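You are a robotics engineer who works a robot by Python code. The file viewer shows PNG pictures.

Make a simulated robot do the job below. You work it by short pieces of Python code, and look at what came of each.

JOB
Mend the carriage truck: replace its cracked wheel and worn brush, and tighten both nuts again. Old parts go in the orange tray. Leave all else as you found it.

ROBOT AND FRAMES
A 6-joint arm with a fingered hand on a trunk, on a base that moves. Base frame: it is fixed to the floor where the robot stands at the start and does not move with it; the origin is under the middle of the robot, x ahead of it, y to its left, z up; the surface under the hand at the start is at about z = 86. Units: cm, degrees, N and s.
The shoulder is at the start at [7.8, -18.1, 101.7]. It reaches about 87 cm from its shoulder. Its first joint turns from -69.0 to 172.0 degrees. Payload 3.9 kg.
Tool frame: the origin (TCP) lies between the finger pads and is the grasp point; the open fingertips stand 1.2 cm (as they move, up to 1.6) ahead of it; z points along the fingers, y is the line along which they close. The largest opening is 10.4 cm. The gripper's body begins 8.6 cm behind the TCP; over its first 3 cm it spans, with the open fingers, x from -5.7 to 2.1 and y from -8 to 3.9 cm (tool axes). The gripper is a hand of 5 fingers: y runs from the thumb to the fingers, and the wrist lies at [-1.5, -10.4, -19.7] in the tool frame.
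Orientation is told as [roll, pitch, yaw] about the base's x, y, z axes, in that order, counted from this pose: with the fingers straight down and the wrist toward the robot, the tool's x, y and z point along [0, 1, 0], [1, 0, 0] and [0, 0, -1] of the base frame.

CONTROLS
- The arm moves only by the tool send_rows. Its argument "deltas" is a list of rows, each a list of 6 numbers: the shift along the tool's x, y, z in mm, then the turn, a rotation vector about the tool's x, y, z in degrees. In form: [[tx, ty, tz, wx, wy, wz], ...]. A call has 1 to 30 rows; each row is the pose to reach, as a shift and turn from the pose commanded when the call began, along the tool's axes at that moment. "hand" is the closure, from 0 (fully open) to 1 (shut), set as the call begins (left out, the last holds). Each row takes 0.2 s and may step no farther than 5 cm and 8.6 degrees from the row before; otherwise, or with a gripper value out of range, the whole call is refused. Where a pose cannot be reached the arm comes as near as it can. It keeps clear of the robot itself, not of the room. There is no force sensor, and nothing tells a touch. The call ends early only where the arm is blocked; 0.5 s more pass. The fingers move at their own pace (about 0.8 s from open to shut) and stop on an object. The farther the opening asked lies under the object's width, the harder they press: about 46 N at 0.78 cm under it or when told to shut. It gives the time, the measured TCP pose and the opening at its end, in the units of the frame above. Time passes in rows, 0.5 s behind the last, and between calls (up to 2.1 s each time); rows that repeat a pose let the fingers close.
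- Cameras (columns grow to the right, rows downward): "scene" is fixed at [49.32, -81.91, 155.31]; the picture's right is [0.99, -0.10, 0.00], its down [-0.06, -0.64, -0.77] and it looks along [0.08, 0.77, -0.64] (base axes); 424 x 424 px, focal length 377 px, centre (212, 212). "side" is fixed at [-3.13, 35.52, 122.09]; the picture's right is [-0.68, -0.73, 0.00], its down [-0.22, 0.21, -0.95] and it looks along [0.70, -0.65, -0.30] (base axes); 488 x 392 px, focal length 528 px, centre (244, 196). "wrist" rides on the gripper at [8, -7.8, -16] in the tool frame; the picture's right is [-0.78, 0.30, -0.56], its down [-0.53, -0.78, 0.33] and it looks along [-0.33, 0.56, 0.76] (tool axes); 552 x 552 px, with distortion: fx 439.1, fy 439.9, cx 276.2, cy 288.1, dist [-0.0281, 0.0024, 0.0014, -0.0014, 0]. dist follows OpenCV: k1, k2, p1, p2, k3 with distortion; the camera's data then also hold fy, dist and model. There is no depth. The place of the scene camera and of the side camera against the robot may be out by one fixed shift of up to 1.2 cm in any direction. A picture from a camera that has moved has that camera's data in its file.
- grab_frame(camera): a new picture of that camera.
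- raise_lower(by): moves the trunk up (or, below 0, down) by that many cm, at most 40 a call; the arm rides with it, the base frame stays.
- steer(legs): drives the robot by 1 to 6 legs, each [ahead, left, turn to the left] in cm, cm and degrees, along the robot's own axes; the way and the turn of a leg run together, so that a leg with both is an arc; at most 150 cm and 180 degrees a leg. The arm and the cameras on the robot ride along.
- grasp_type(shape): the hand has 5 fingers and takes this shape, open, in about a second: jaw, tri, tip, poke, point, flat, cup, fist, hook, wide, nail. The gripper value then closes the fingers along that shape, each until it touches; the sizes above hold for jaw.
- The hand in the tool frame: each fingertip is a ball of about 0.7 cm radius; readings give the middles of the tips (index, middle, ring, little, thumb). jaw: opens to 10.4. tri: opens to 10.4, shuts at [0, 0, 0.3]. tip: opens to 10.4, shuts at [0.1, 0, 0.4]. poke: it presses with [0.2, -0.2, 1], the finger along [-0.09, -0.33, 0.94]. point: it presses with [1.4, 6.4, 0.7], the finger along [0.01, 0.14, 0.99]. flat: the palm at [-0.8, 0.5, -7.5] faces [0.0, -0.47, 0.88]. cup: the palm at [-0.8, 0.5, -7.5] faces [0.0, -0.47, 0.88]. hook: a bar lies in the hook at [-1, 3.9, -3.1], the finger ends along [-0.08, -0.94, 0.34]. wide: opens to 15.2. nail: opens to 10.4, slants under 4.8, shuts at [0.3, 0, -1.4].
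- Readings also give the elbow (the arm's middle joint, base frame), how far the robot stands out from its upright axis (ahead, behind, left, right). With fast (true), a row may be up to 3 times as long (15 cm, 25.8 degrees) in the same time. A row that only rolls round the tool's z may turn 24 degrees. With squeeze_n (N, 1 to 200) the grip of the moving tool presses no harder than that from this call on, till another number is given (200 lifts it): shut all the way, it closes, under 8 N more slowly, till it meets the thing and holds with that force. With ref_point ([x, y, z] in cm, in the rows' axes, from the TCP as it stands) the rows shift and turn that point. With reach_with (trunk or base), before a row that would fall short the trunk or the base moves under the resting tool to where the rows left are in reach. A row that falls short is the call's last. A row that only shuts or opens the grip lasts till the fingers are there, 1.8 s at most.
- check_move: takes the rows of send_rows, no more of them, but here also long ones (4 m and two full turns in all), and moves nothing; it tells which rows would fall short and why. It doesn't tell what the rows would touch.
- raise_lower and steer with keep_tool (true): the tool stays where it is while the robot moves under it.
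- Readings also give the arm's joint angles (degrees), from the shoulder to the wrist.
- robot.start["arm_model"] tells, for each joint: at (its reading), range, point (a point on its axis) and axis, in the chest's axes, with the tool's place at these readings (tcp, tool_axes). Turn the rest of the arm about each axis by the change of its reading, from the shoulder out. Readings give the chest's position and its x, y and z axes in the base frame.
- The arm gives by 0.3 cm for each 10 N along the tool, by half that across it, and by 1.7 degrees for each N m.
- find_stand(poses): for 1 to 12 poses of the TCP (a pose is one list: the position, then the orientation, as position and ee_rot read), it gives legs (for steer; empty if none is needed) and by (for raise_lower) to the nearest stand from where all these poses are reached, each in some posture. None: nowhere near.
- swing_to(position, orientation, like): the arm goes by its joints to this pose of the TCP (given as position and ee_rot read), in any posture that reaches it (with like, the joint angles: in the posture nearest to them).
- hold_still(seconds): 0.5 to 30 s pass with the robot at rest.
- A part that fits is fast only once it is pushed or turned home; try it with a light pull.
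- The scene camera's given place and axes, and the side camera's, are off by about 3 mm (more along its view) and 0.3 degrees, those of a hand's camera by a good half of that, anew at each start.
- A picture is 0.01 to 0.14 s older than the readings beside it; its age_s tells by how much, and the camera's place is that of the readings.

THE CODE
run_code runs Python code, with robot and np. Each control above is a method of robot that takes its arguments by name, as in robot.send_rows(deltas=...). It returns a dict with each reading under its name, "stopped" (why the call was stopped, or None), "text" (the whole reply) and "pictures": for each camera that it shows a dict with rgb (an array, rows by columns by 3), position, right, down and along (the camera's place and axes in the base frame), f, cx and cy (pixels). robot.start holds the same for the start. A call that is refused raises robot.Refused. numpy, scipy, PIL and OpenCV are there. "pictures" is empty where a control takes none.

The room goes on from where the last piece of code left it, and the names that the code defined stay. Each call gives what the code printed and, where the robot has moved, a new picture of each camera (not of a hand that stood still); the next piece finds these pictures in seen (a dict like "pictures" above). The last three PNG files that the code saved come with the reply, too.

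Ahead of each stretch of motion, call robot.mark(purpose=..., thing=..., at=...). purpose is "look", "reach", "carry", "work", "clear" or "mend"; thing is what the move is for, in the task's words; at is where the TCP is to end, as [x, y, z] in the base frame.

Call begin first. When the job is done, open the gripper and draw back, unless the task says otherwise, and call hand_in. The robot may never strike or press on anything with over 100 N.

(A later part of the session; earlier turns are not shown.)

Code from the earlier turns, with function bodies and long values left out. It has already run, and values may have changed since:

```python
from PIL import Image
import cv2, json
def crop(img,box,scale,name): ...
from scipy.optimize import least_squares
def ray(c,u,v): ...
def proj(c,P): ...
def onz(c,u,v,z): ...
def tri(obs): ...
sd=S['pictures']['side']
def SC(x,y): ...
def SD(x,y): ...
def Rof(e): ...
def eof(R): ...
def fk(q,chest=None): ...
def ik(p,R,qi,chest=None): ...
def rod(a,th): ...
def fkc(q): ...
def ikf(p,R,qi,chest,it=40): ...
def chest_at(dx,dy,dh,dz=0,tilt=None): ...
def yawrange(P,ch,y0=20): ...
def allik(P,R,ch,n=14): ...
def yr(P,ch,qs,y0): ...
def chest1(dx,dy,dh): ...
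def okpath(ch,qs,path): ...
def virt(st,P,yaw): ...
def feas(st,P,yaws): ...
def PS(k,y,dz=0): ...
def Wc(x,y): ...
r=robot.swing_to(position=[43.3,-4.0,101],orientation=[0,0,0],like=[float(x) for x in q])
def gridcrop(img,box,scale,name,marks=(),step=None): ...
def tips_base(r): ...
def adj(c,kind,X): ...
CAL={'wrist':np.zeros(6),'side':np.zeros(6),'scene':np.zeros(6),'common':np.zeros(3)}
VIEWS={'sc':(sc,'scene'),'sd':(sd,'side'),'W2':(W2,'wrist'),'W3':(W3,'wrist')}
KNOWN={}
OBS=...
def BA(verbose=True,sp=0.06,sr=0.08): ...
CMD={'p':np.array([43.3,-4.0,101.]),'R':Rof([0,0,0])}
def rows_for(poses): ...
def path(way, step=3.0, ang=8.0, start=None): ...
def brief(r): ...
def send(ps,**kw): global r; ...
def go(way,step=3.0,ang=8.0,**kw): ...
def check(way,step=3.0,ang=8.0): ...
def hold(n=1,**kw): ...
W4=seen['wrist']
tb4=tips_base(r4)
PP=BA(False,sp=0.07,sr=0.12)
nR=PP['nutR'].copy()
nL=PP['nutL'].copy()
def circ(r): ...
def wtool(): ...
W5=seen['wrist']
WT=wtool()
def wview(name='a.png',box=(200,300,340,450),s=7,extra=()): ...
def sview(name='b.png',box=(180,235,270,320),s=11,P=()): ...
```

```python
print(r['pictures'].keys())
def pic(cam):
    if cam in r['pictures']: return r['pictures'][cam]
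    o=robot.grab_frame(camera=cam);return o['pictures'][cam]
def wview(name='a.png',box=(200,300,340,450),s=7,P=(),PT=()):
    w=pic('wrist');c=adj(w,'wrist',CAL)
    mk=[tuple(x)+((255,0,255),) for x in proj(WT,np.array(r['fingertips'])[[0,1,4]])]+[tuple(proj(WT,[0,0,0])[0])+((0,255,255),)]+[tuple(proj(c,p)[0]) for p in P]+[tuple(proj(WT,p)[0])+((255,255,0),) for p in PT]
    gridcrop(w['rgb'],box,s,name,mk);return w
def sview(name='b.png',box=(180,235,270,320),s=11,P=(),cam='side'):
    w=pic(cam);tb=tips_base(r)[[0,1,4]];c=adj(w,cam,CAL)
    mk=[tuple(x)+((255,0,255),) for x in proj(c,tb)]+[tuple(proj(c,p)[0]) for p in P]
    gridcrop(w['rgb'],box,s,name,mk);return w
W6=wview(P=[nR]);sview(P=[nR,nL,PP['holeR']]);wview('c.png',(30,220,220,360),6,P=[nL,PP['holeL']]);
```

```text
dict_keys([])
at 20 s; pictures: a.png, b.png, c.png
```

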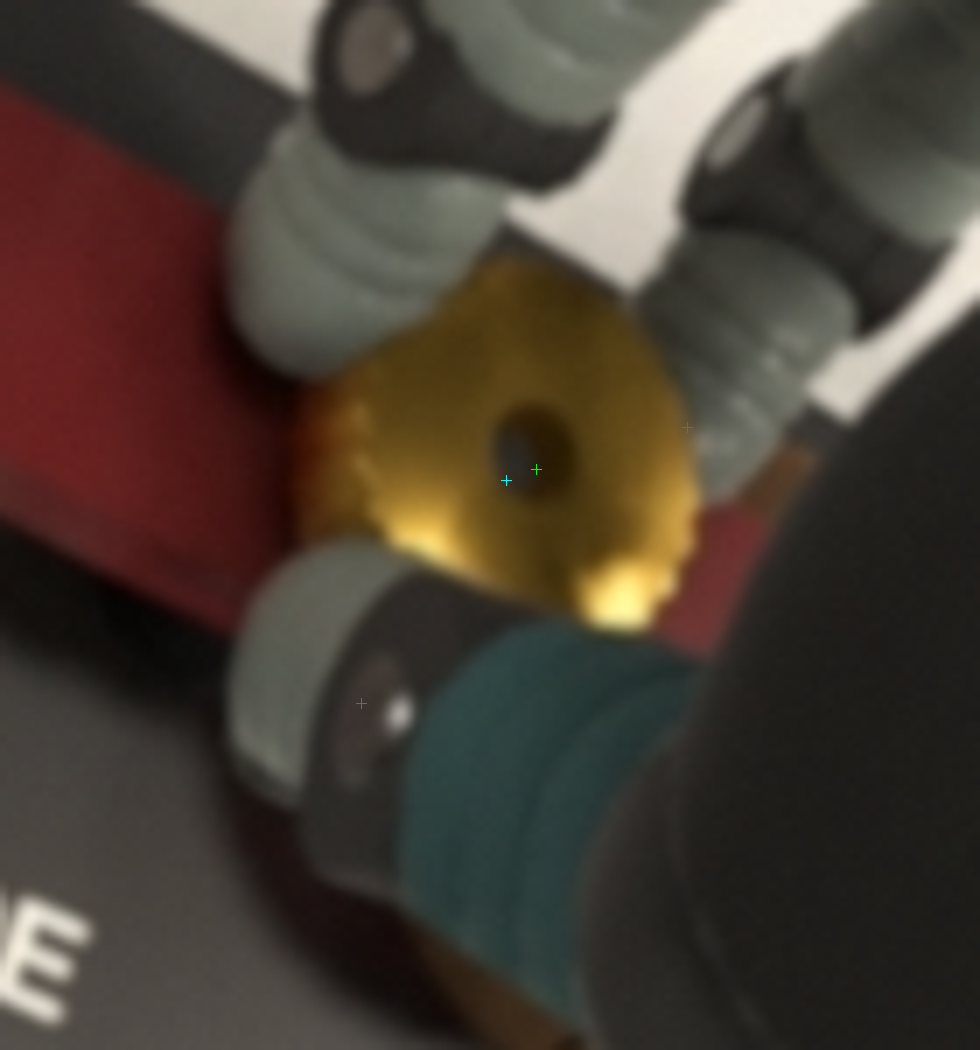

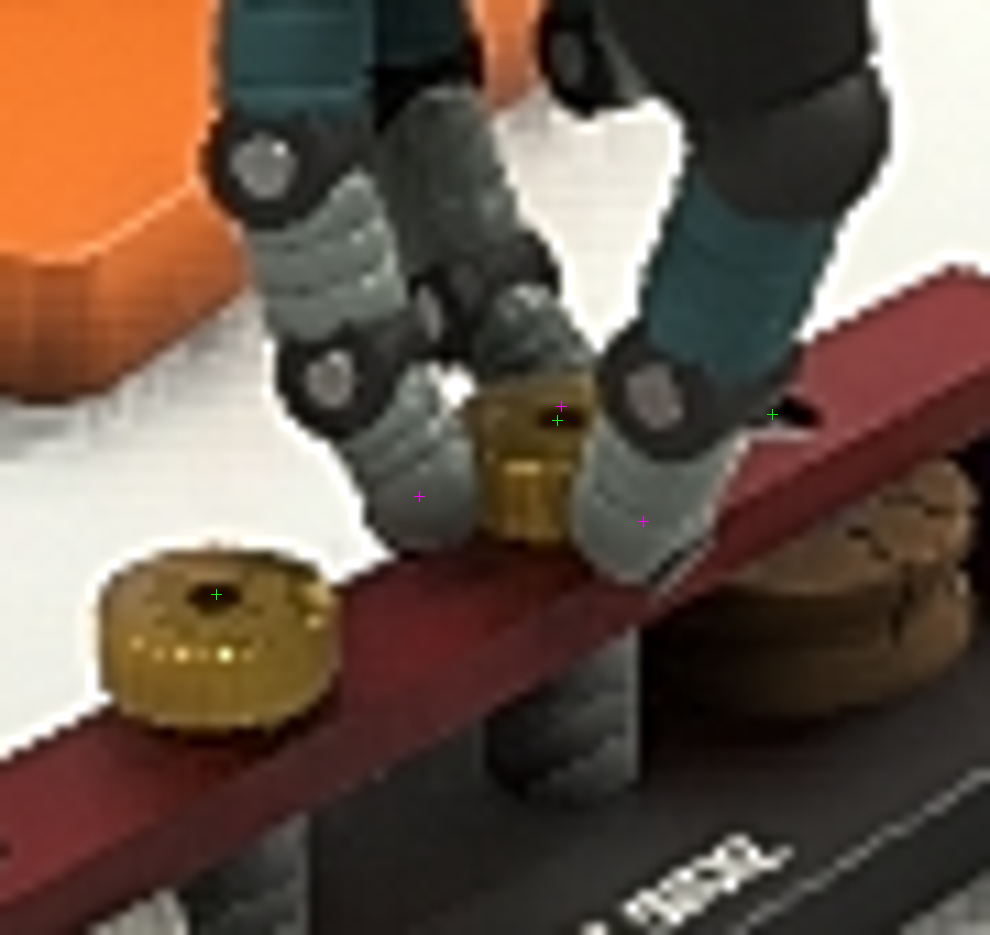

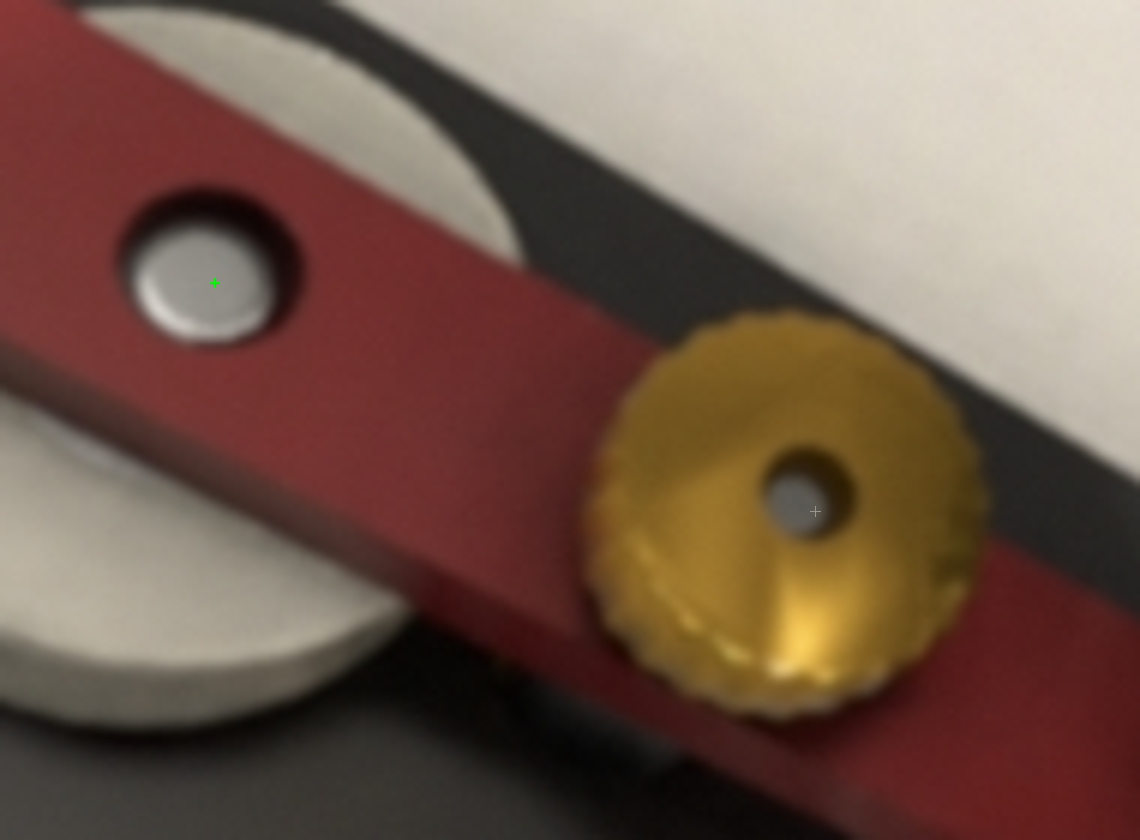

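```python
go([([nR[0]-0.08,nR[1]+0.05,91.93],135)],ang=8,squeeze_n=20);circ(r)
W7=wview(P=[nR]);sd7=sview(P=[nR,nL,PP['holeR']]);
```

```text
t 23.9 pos [42.55, -4.22, 91.83] rot [0.4, -0.4, 135.2] open 1.49 stop None | cmd [42.99 -4.03 91.93] [  0.   0. 135.]
   tips [0.93, 0.91, 0.29] [-0.92, 1.56, 0.58] [-0.07, -1.81, 0.19] q [12.6, 45.0, 0.0, 89.5, 82.9, -101.7, -84.7] chest [-13.28, -3.63, 133.34]
   circle tool [-0.47 -0.12] r 1.74 world [42.96 -3.97 91.47]
at 24 s; pictures: scene, wrist, side, a.png, b.png
```

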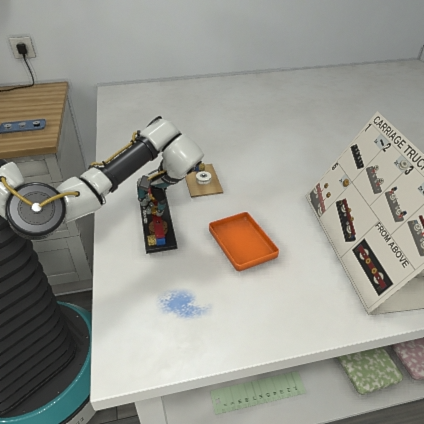

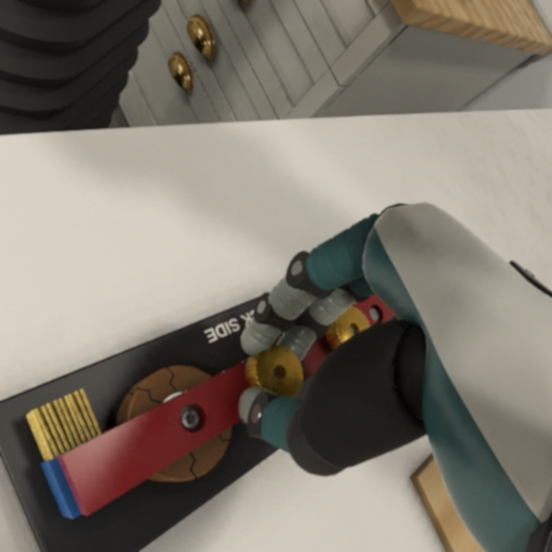

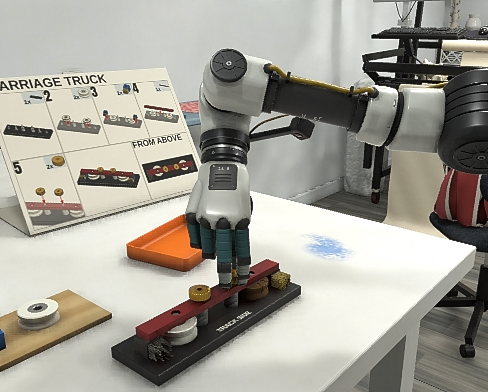

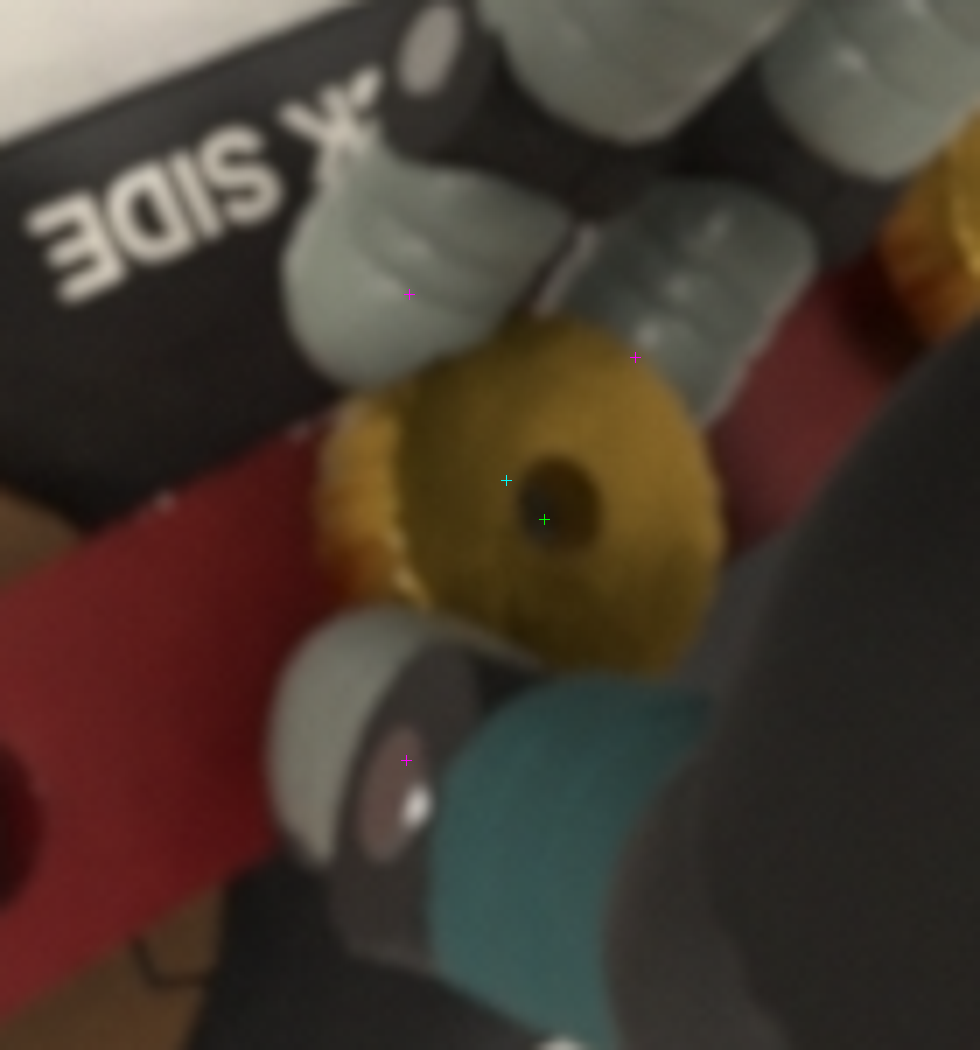

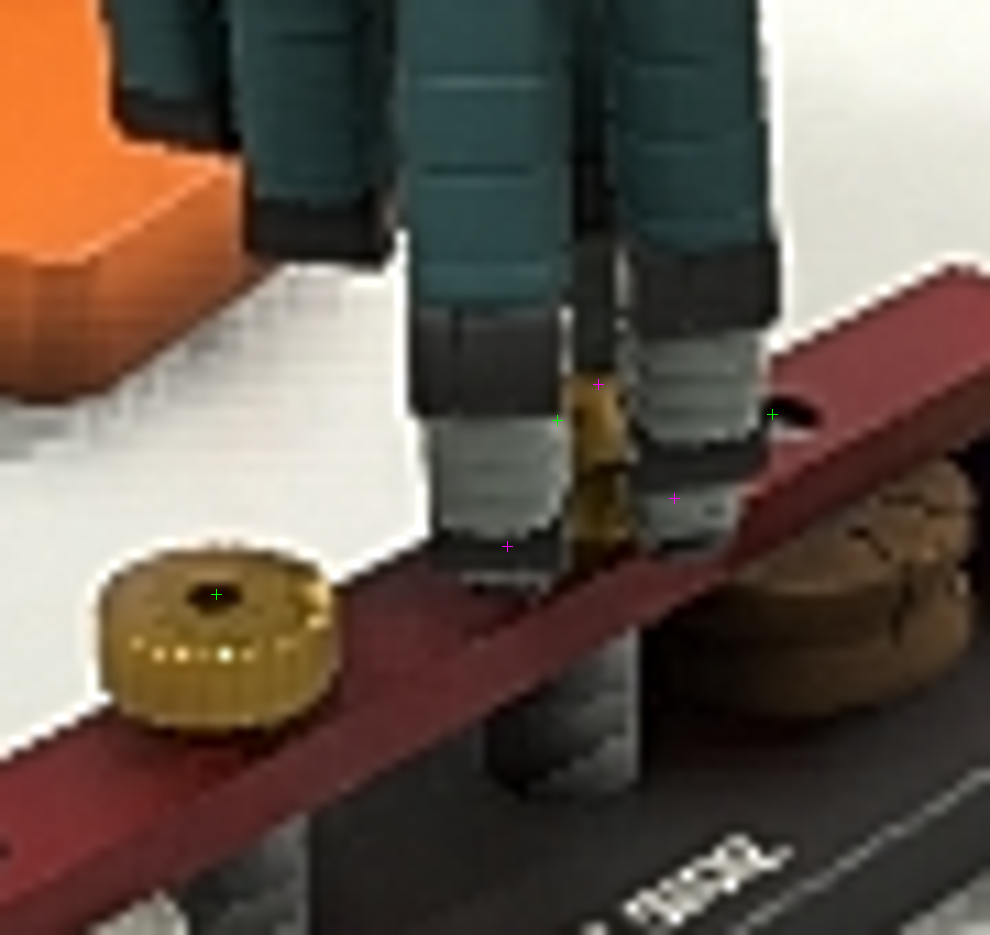

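```python
ps=[(CMD['p'].copy(),CMD['e'].copy())]*2+path([(CMD['p'],-45)],ang=13)
send(ps,hand=0.63)
W8=wview(P=[nR]);sd8=sview(P=[nR,nL,PP['holeR']]);
```

```text
t 28.3 pos [43.0, -4.02, 91.87] rot [0.0, -0.1, -45.0] open 3.83 stop None | cmd [42.99 -4.03 91.93] [  0.   0. -45.]
   tips [0.87, 2.61, 0.41] [-0.9, 2.67, 0.41] [0.02, -2.79, 0.29] q [6.1, 9.9, 0.0, 102.8, -28.4, -104.6, 78.3] chest [-13.09, -3.47, 133.33]
at 28 s; pictures: scene, wrist, side, a.png, b.png
```

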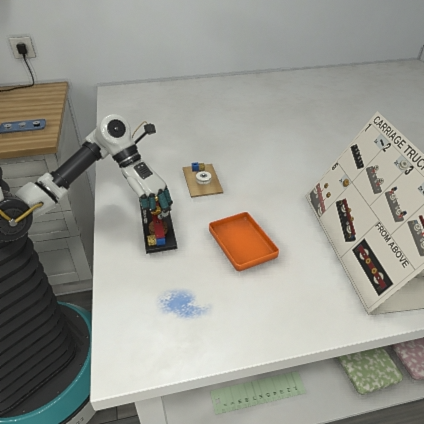

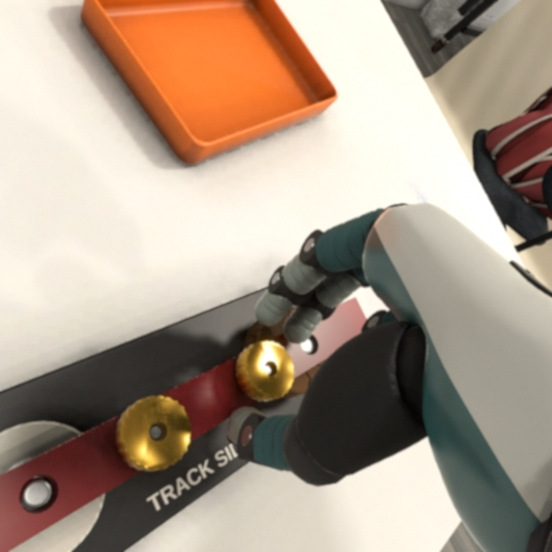

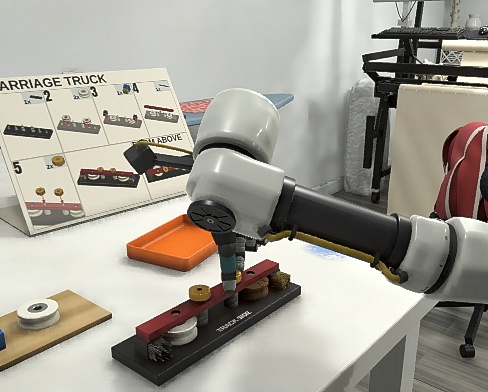

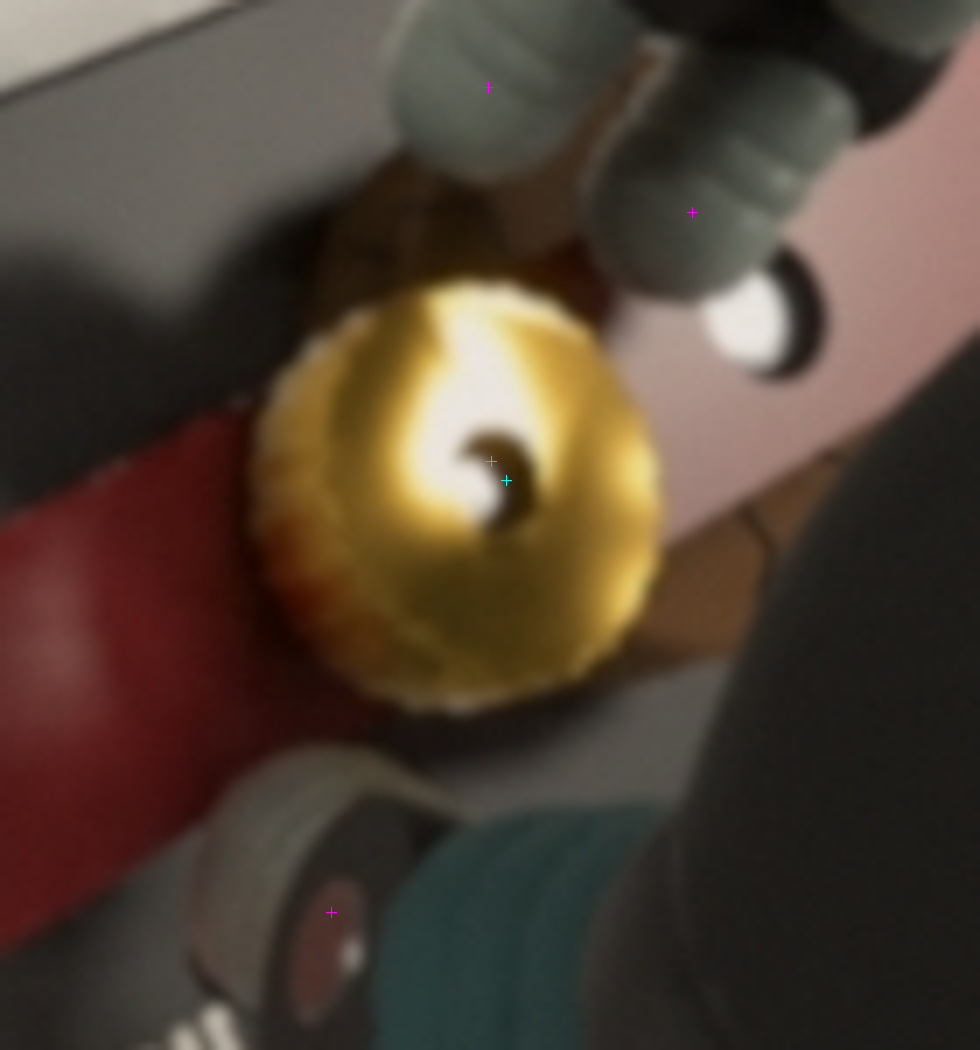

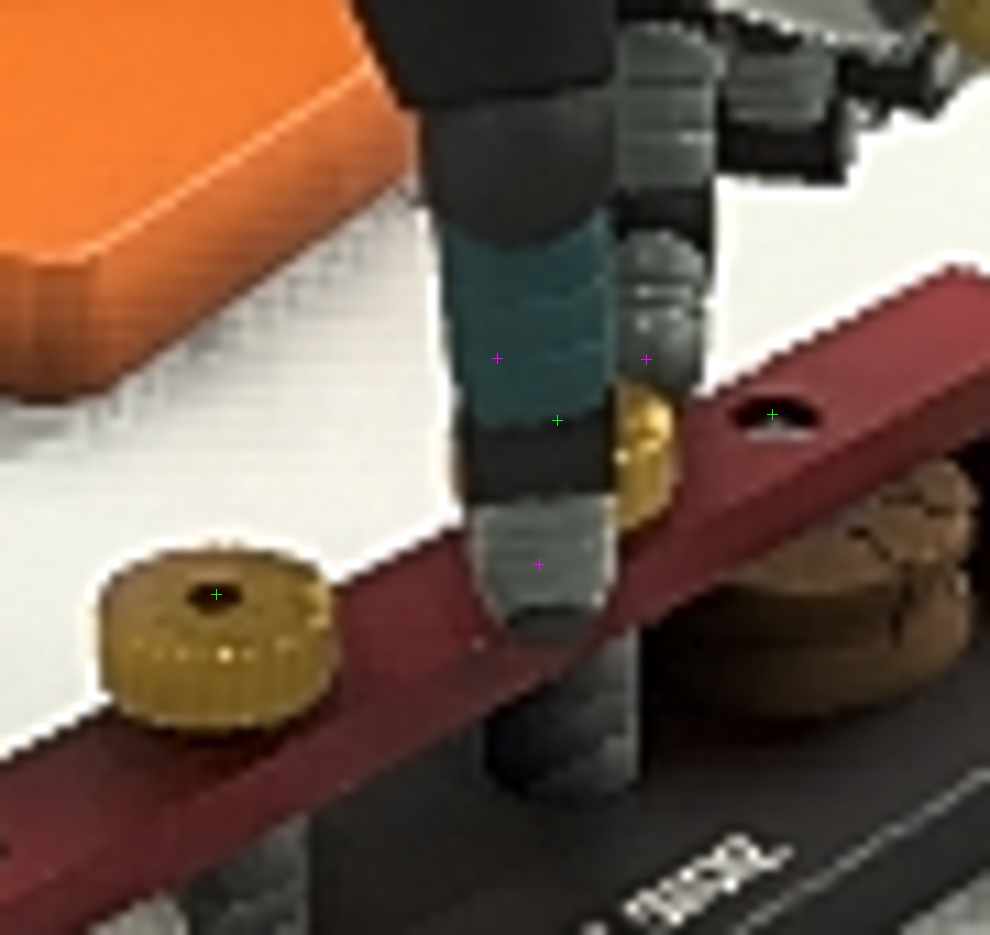

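```python
def shift(a,b,box,mask=None):
    ga=cv2.cvtColor(a,cv2.COLOR_RGB2GRAY).astype(np.float32);gb=cv2.cvtColor(b,cv2.COLOR_RGB2GRAY).astype(np.float32)
    x0,y0,x1,y1=box;t=ga[y0:y1,x0:x1];m=10
    res=cv2.matchTemplate(cv2.resize(gb[y0-m:y1+m,max(x0-m,0):x1+m],None,fx=8,fy=8,interpolation=cv2.INTER_CUBIC),cv2.resize(t,None,fx=8,fy=8,interpolation=cv2.INTER_CUBIC),cv2.TM_CCOEFF_NORMED)
    _,v,_,l=cv2.minMaxLoc(res);return np.array([l[0]/8-(x0-max(x0-m,0)),l[1]/8-m]),round(v,2)
for n,b in {'nutRhole':(262,361,282,381),'nutRleft':(232,365,250,385),'nutLhole':(145,423,170,447),'holeL':(18,475,62,518),'text':(185,445,235,485),'baredge':(190,355,232,385)}.items(): print(n,shift(W5['rgb'],W8['rgb'],b))
a=gridcrop(W5['rgb'],(225,330,310,410),7,'t.png');b=gridcrop(W8['rgb'],(225,330,310,410),7,'t.png')
c=gridcrop(sd['rgb'],(215,260,250,292),17,'t.png')[:544,:595];d=gridcrop(sd8['rgb'],(215,260,250,292),17,'t.png')[:544,:595]
Image.fromarray(np.vstack([np.hstack([a,b]),np.hstack([c,d])])).save('a.png')
import os;os.remove('t.png')
```

```text
nutRhole (array([-1.62, -1.75]), 0.98)
nutRleft (array([-1.12, -2.38]), 0.99)
nutLhole (array([-1.25, -2.75]), 0.98)
holeL (array([-1.25, -2.75]), 1.0)
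text (array([-1.62, -1.5 ]), 0.98)
baredge (array([  3.88, -10.  ]), 0.18)
at 28 s; pictures: a.png
```

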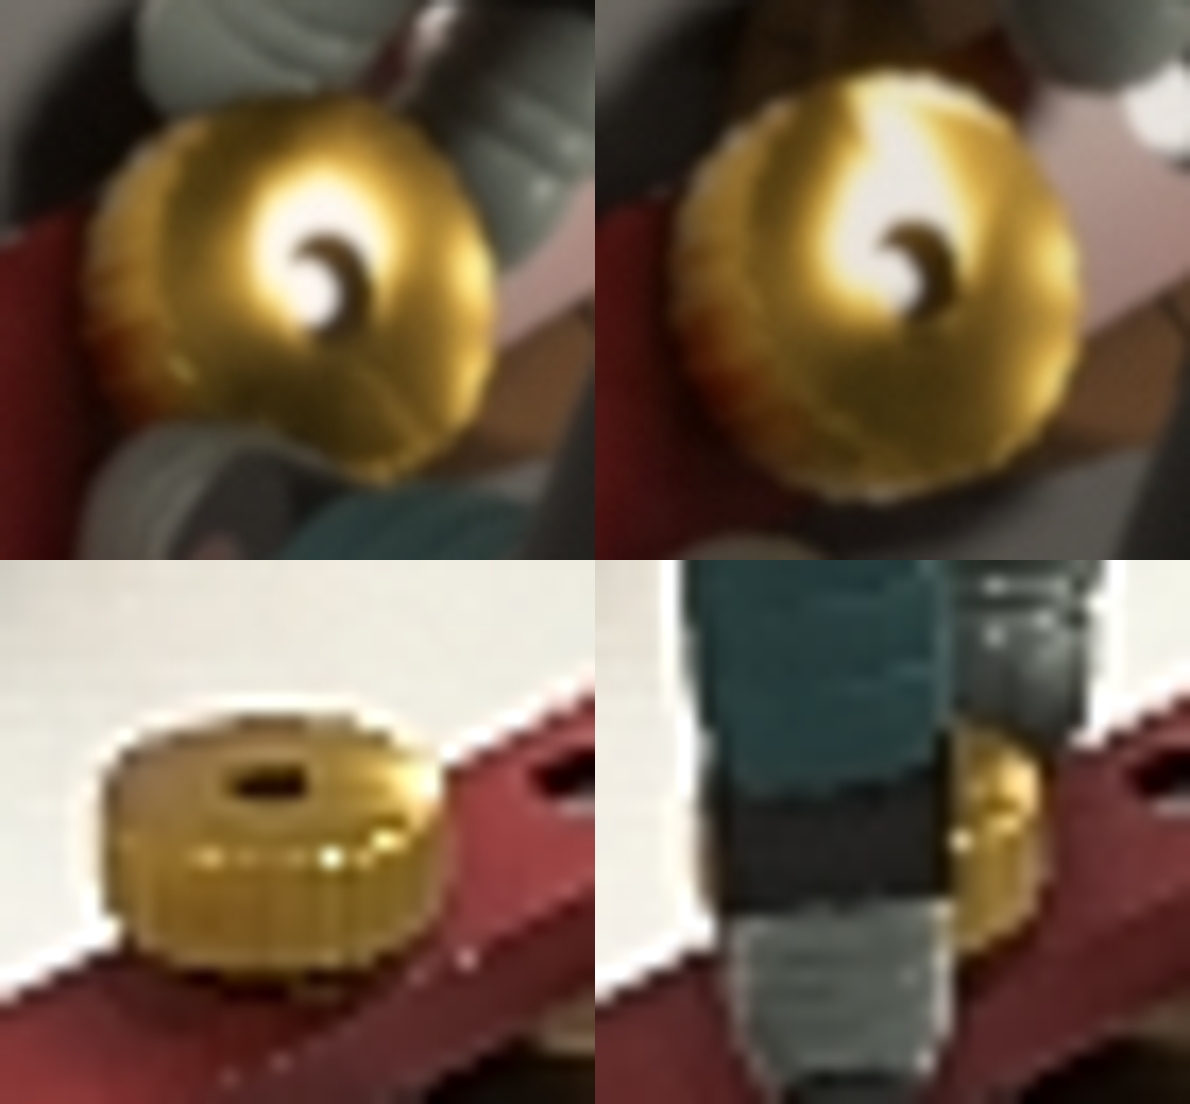

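```python
def unscrew(n,z0,pull=0.35,sq=15,y0=-45,y1=135):
    p=np.array([n[0],n[1],z0])
    ps=[(p,np.array([0,0,y0],float))]+path([(p+[0,0,0.05],y1-40),(p+[0,0,pull],y1)],ang=8.3,start=(p,[0,0,y0]))
    send(ps,hand=1.0,squeeze_n=sq);circ(r)
def back(n,z0,y0=-45):
    p=np.array([n[0],n[1],z0])
    ps=[(CMD['p'].copy(),CMD['e'].copy())]
    ps+=[(p,CMD['e'].copy())]+path([(p,y0)],ang=15,start=(p,CMD['e']))
    send(ps,hand=0.63)
nRc=np.array([43.0,-4.03,91.9])
unscrew(nRc,91.85)
W9=wview(box=(160,310,340,460),s=6,P=[nR,PP['holeR']]);sd9=sview(P=[nR,nL,PP['holeR']]);
```

```text
t 34.2 pos [42.99, -4.1, 91.97] rot [-0.1, -0.5, 135.3] open 1.62 stop None | cmd [43.   -4.03 92.2 ] [  0.   0. 135.]
   tips [0.88, 1.46, 0.41] [-0.77, 1.52, 0.43] [-0.07, -1.81, 0.36] q [12.8, 45.1, 0.0, 89.5, 83.3, -101.5, -85.0] chest [-12.89, -3.47, 133.27]
   circle tool [-0.   -0.06] r 1.75 world [43.03 -4.14 91.57]
at 34 s; pictures: scene, wrist, side, a.png, b.png
```

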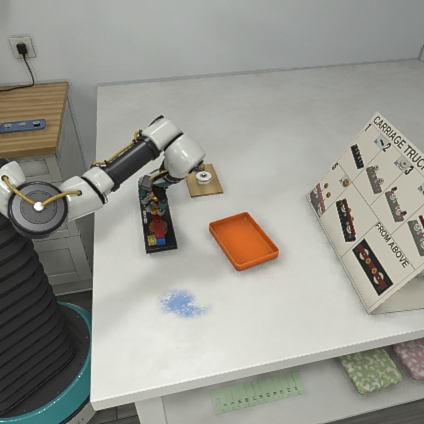

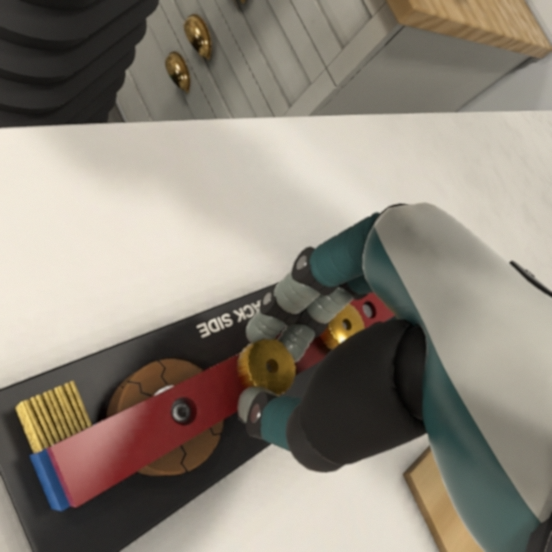

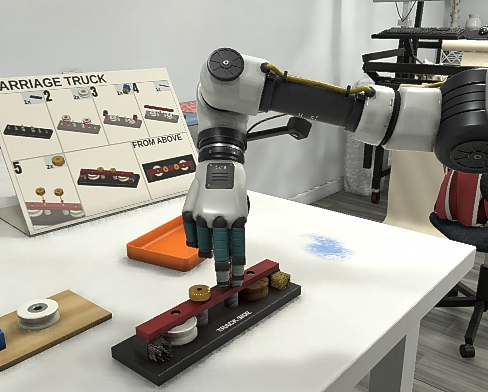

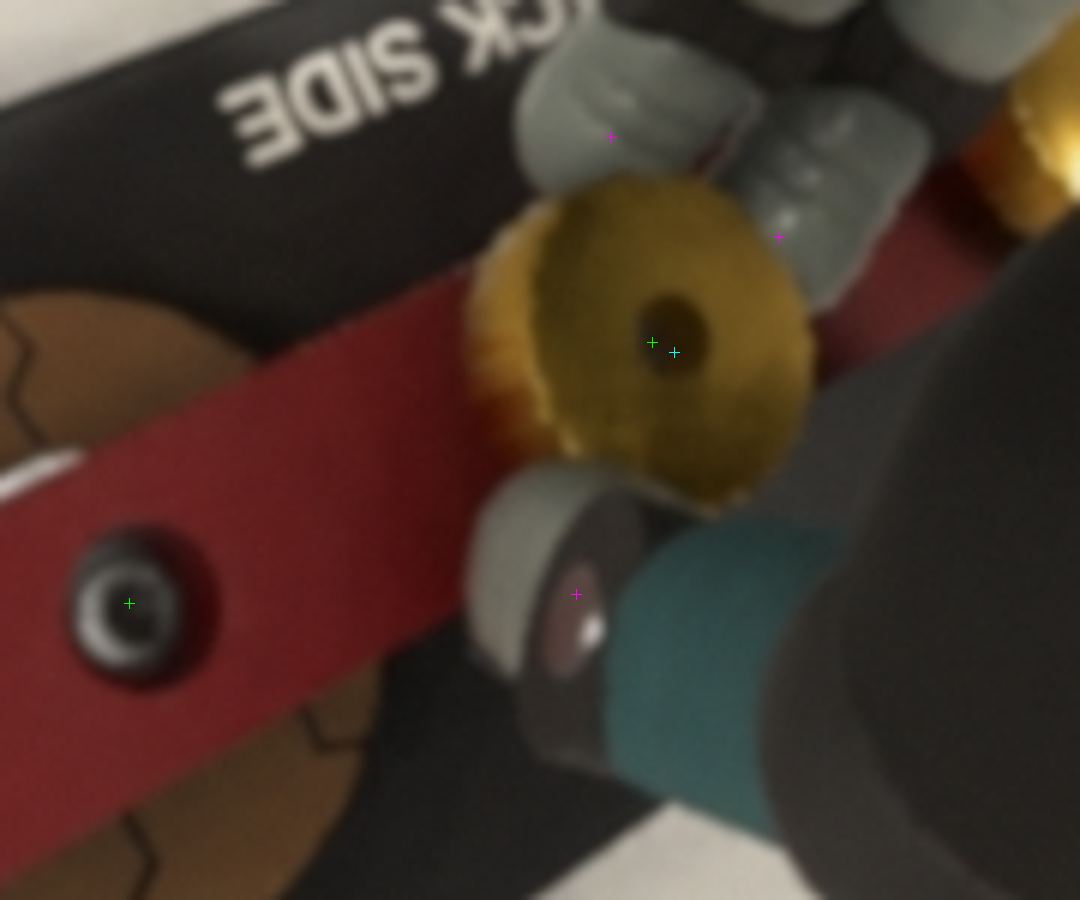

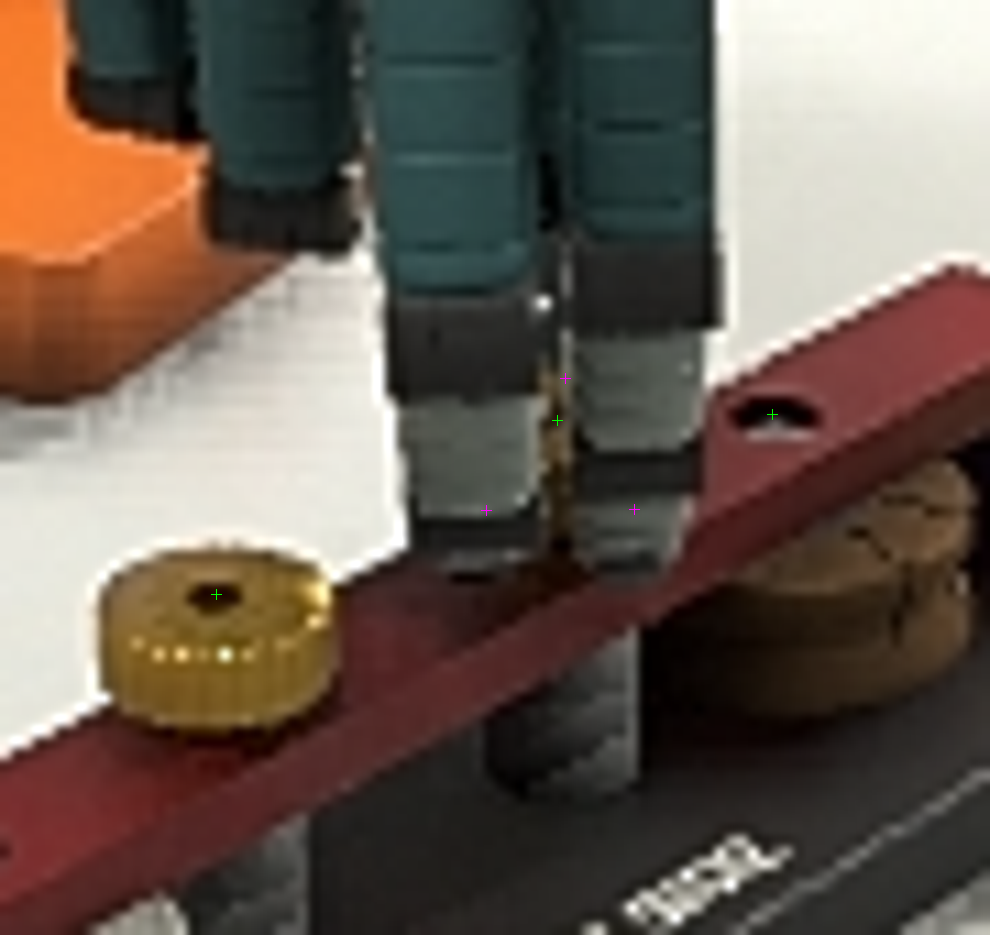

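```python
back(nRc,91.95)
unscrew(nRc,91.95,pull=0.45)
W10=wview(box=(160,310,340,460),s=6,P=[nR,PP['holeR']]);
```

```text
t 38.2 pos [43.04, -4.01, 91.94] rot [0.1, 0.1, -45.0] open 3.95 stop None | cmd [43.   -4.03 91.95] [  0.   0. -45.]
   tips [0.95, 2.65, 0.39] [-0.91, 2.55, 0.46] [-0.05, -2.71, 0.33] q [6.0, 10.1, 0.0, 103.0, -27.9, -104.7, 78.5] chest [-13.09, -3.37, 133.26]
t 43.8 pos [42.91, -3.94, 92.11] rot [0.2, -0.1, 135.1] open 1.72 stop None | cmd [43.   -4.03 92.4 ] [  0.   0. 135.]
   tips [0.88, 1.49, 0.44] [-0.92, 1.51, 0.41] [0.1, -1.68, 0.33] q [13.0, 45.0, 0.0, 89.8, 82.8, -101.9, -84.4] chest [-12.9, -3.57, 133.21]
   circle tool [-0.04  0.03] r 1.72 world [42.91 -3.89 91.72]
at 44 s; pictures: scene, wrist, side, a.png
```

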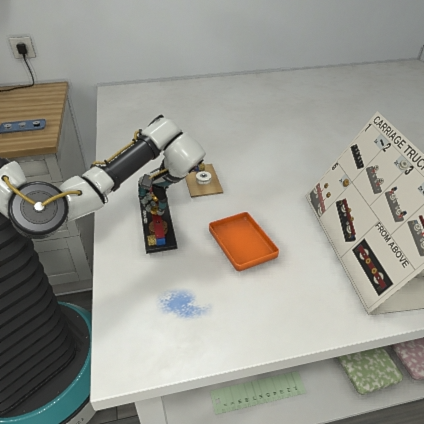

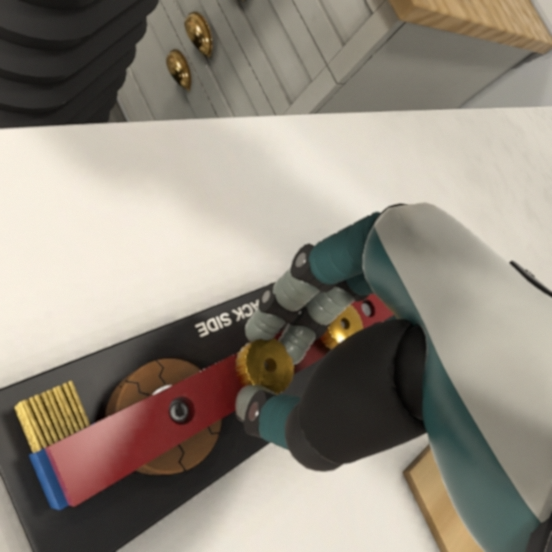

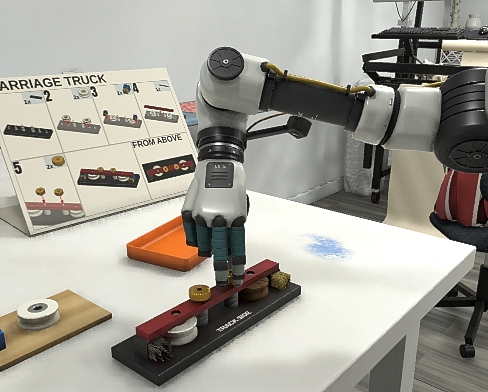

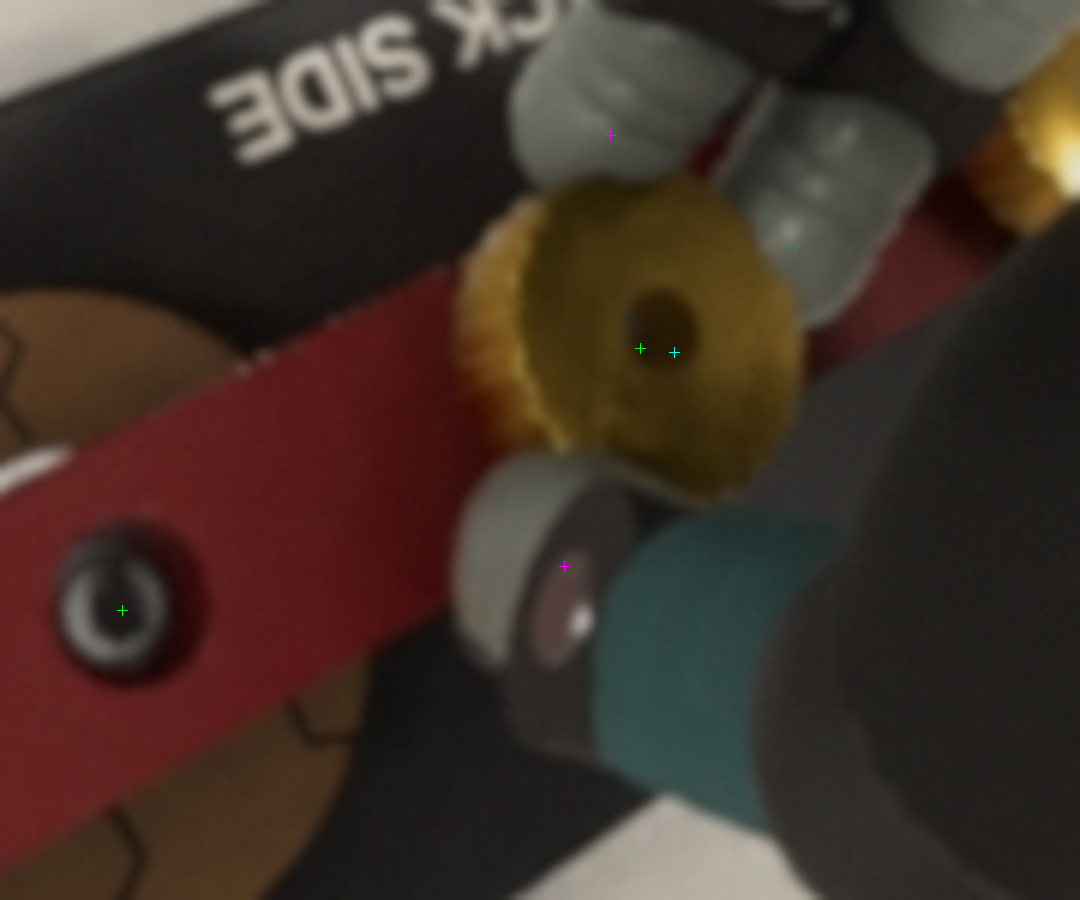

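```python
def free(): return r['position'][2]>CMD['p'][2]-0.13
zg=92.0;nstroke=3
for k in range(2):
    back(nRc,zg);unscrew(nRc,zg,pull=0.5);nstroke+=1;zg+=0.05
    if free():break
print(nstroke,free())
W10=wview(box=(160,310,340,460),s=6,P=[nR,PP['holeR']]);
```

```text
t 48.0 pos [43.08, -3.96, 92.08] rot [0.1, 0.0, -45.1] open 3.89 stop None | cmd [43.   -4.03 92.  ] [  0.   0. -45.]
   tips [0.88, 2.6, 0.42] [-0.88, 2.61, 0.41] [0.07, -2.73, 0.36] q [6.3, 9.9, 0.0, 102.8, -28.3, -104.7, 78.5] chest [-13.1, -3.44, 133.2]
t 53.7 pos [42.73, -4.09, 92.18] rot [0.0, -0.2, 135.0] open 1.76 stop None | cmd [43.   -4.03 92.5 ] [  0.   0. 135.]
   tips [0.94, 1.46, 0.38] [-0.87, 1.64, 0.36] [-0.03, -1.68, 0.19] q [12.5, 45.4, 0.0, 90.2, 83.3, -101.5, -84.2] chest [-12.98, -3.46, 133.26]
   circle tool [-0.11  0.07] r 1.75 world [42.76 -3.96 91.87]
t 57.6 pos [43.03, -4.1, 92.13] rot [0.0, 0.0, -45.1] open 3.78 stop None | cmd [43.   -4.03 92.05] [  0.   0. -45.]
   tips [0.8, 2.61, 0.42] [-0.98, 2.58, 0.35] [0.04, -2.62, 0.29] q [6.2, 10.1, 0.0, 103.1, -28.1, -105.0, 78.3] chest [-13.04, -3.45, 133.33]
t 63.5 pos [43.06, -4.08, 92.3] rot [0.0, -0.6, 134.9] open 1.73 stop None | cmd [43.   -4.03 92.55] [  0.   0. 135.]
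   tips [0.85, 1.42, 0.47] [-0.95, 1.54, 0.41] [-0.03, -1.71, 0.32] q [12.8, 45.5, 0.0, 90.0, 83.6, -101.5, -84.1] chest [-12.8, -3.55, 133.27]
   circle tool [-0.15  0.01] r 1.73 world [43.15 -3.96 91.9 ]
5 False
at 64 s; pictures: scene, wrist, side, a.png
```

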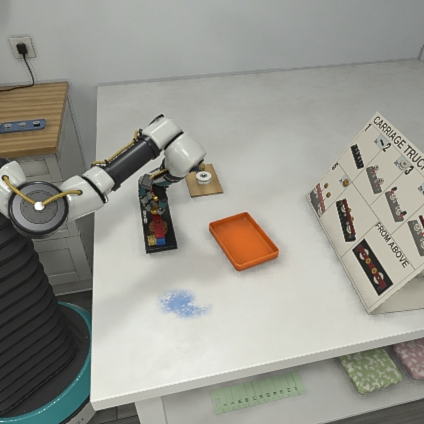

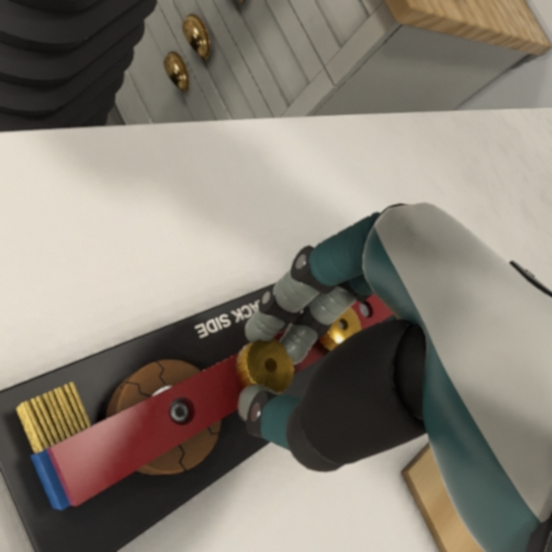

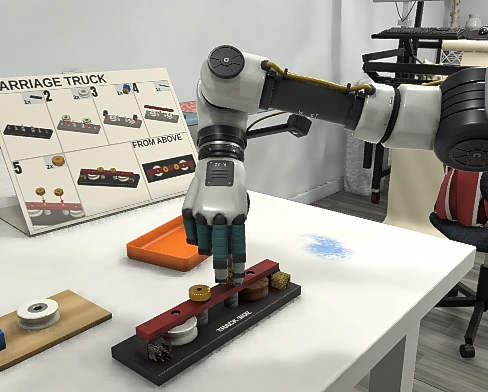

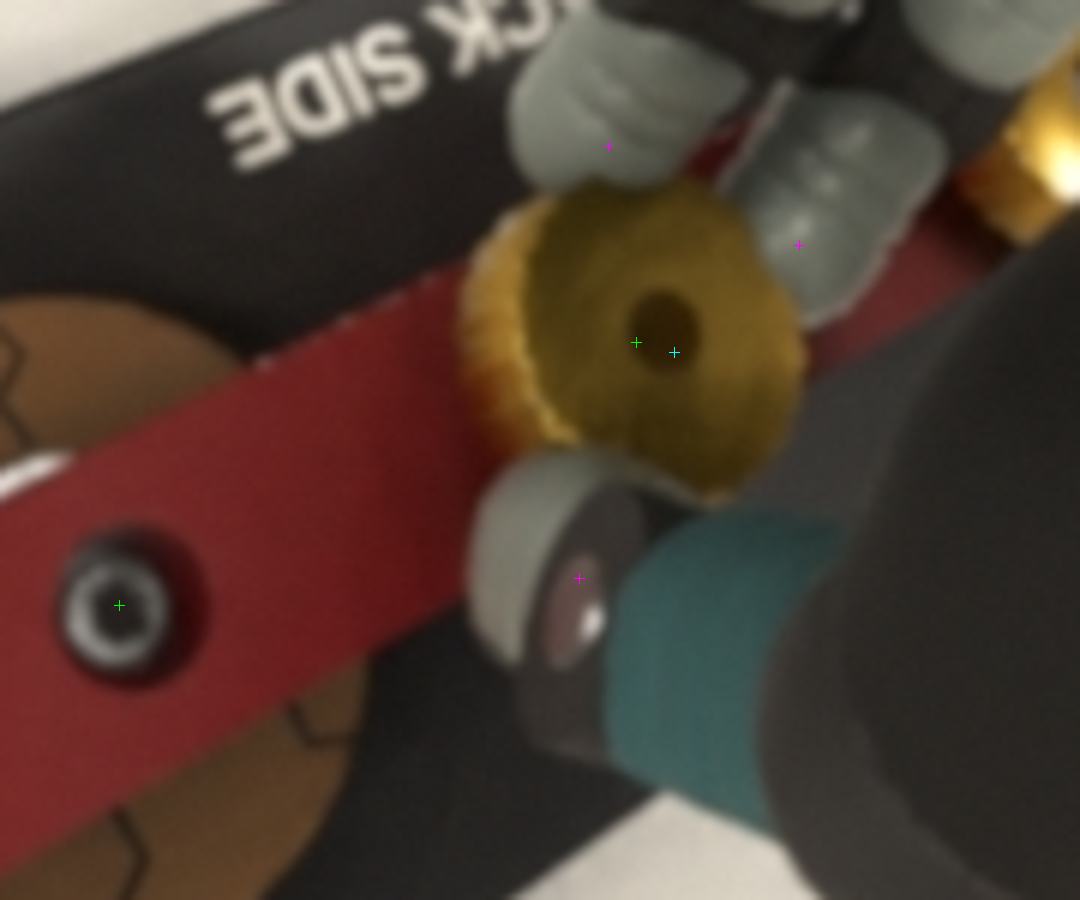

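```python
def relpose(Wa,Wb,feats):
    # feats: list of (u,v,z,halfsize) in Wa ; returns corrected cameras (a fixed)
    ca=adj(Wa,'wrist',CAL);cb=adj(Wb,'wrist',CAL);P=[];U=[]
    for u,v,z,h in feats:
        s,q=shift(Wa['rgb'],Wb['rgb'],(u-h,v-h,u+h,v+h))
        if q>0.9:P.append(onz(ca,u,v,z));U.append(np.array([u,v])+s)
    P=np.array(P);U=np.array(U)
    f=lambda d: np.r_[(proj(adj(cb,'wrist',{'wrist':d}),P)-U).ravel()/0.2,d[:3]/0.15,d[3:]/0.3]
    o=least_squares(f,np.zeros(6));return ca,adj(cb,'wrist',{'wrist':o.x}),len(P),np.abs(o.fun[:-6]).max()*0.2
feats=[(183,411,90.5,14),(215,327,87.3,14),(50,448,90.5,12),(72,503,90.5,12),(345,325,91.9,10),(370,310,90.5,9),(75,385,89.5,10),(408,475,86.6,12),(163,370,89.3,10),(183,460,89.3,10)]
ca,cb,n,e=relpose(W9,W10,feats);print(n,e)
s,q=shift(W9['rgb'],W10['rgb'],(262,356,283,377));print(s,q)
Pa=onz(ca,272.5,366,92.0)
for dz in (0,0.05,0.1,0.15,0.2): print(dz,proj(cb,Pa+[0,0,dz])[0]-(np.array([272.5,366])+s))
```

```text
10 0.2613992673915959
[-1.5  -0.75] 0.99
0 [-1.64  0.74]
0.05 [-1.03  0.51]
0.1 [-0.42  0.27]
0.15 [0.2  0.04]
0.2 [ 0.82 -0.19]
at 64 s; pictures: none, as the robot has not moved
```

```python
for k in range(3):
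    back(nRc,zg,-50);unscrew(nRc,zg,pull=0.5,y0=-50,y1=138);nstroke+=1;zg+=0.05
    if free():break
print(nstroke,free())
W11=wview(box=(160,310,340,460),s=6,P=[nR,PP['holeR']]);
```

```text
t 67.7 pos [43.06, -4.1, 91.95] rot [0.1, -0.2, -50.3] open 3.96 stop None | cmd [43.   -4.03 92.1 ] [  0.   0. -50.]
   tips [0.9, 2.6, 0.4] [-0.8, 2.53, 0.44] [-0.01, -2.75, 0.36] q [7.8, 9.4, 0.0, 101.1, -29.5, -107.4, 82.2] chest [-13.05, -3.39, 133.27]
t 73.9 pos [43.0, -3.94, 92.35] rot [0.0, -0.3, 137.9] open 1.7 stop None | cmd [43.   -4.03 92.6 ] [  0.   0. 138.]
   tips [0.84, 1.5, 0.4] [-0.87, 1.53, 0.44] [-0.11, -1.78, 0.29] q [14.1, 44.4, 0.0, 89.2, 82.4, -104.2, -86.7] chest [-12.93, -3.49, 133.24]
   circle tool [-0.04 -0.02] r 1.76 world [43.04 -3.92 91.97]
t 78.1 pos [42.99, -4.03, 92.17] rot [0.1, -0.2, -50.4] open 4.07 stop None | cmd [43.   -4.03 92.15] [  0.   0. -50.]
   tips [0.89, 2.54, 0.42] [-0.97, 2.69, 0.43] [0.0, -2.86, 0.18] q [7.9, 9.3, 0.0, 101.0, -29.5, -107.4, 82.2] chest [-13.11, -3.32, 133.26]
t 84.0 pos [42.94, -4.0, 92.65] rot [0.0, 0.0, 138.2] open 1.81 stop None | cmd [43.   -4.03 92.65] [  0.   0. 138.]
   tips [1.01, 1.4, 0.34] [-0.94, 1.48, 0.49] [-0.12, -1.72, 0.24] q [14.4, 44.4, 0.0, 89.2, 82.3, -104.8, -86.5] chest [-13.05, -3.65, 133.22]
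   circle tool [-0.02  0.01] r 1.73 world [42.95 -3.98 92.29]
7 True
at 84 s; pictures: scene, wrist, side, a.png
```

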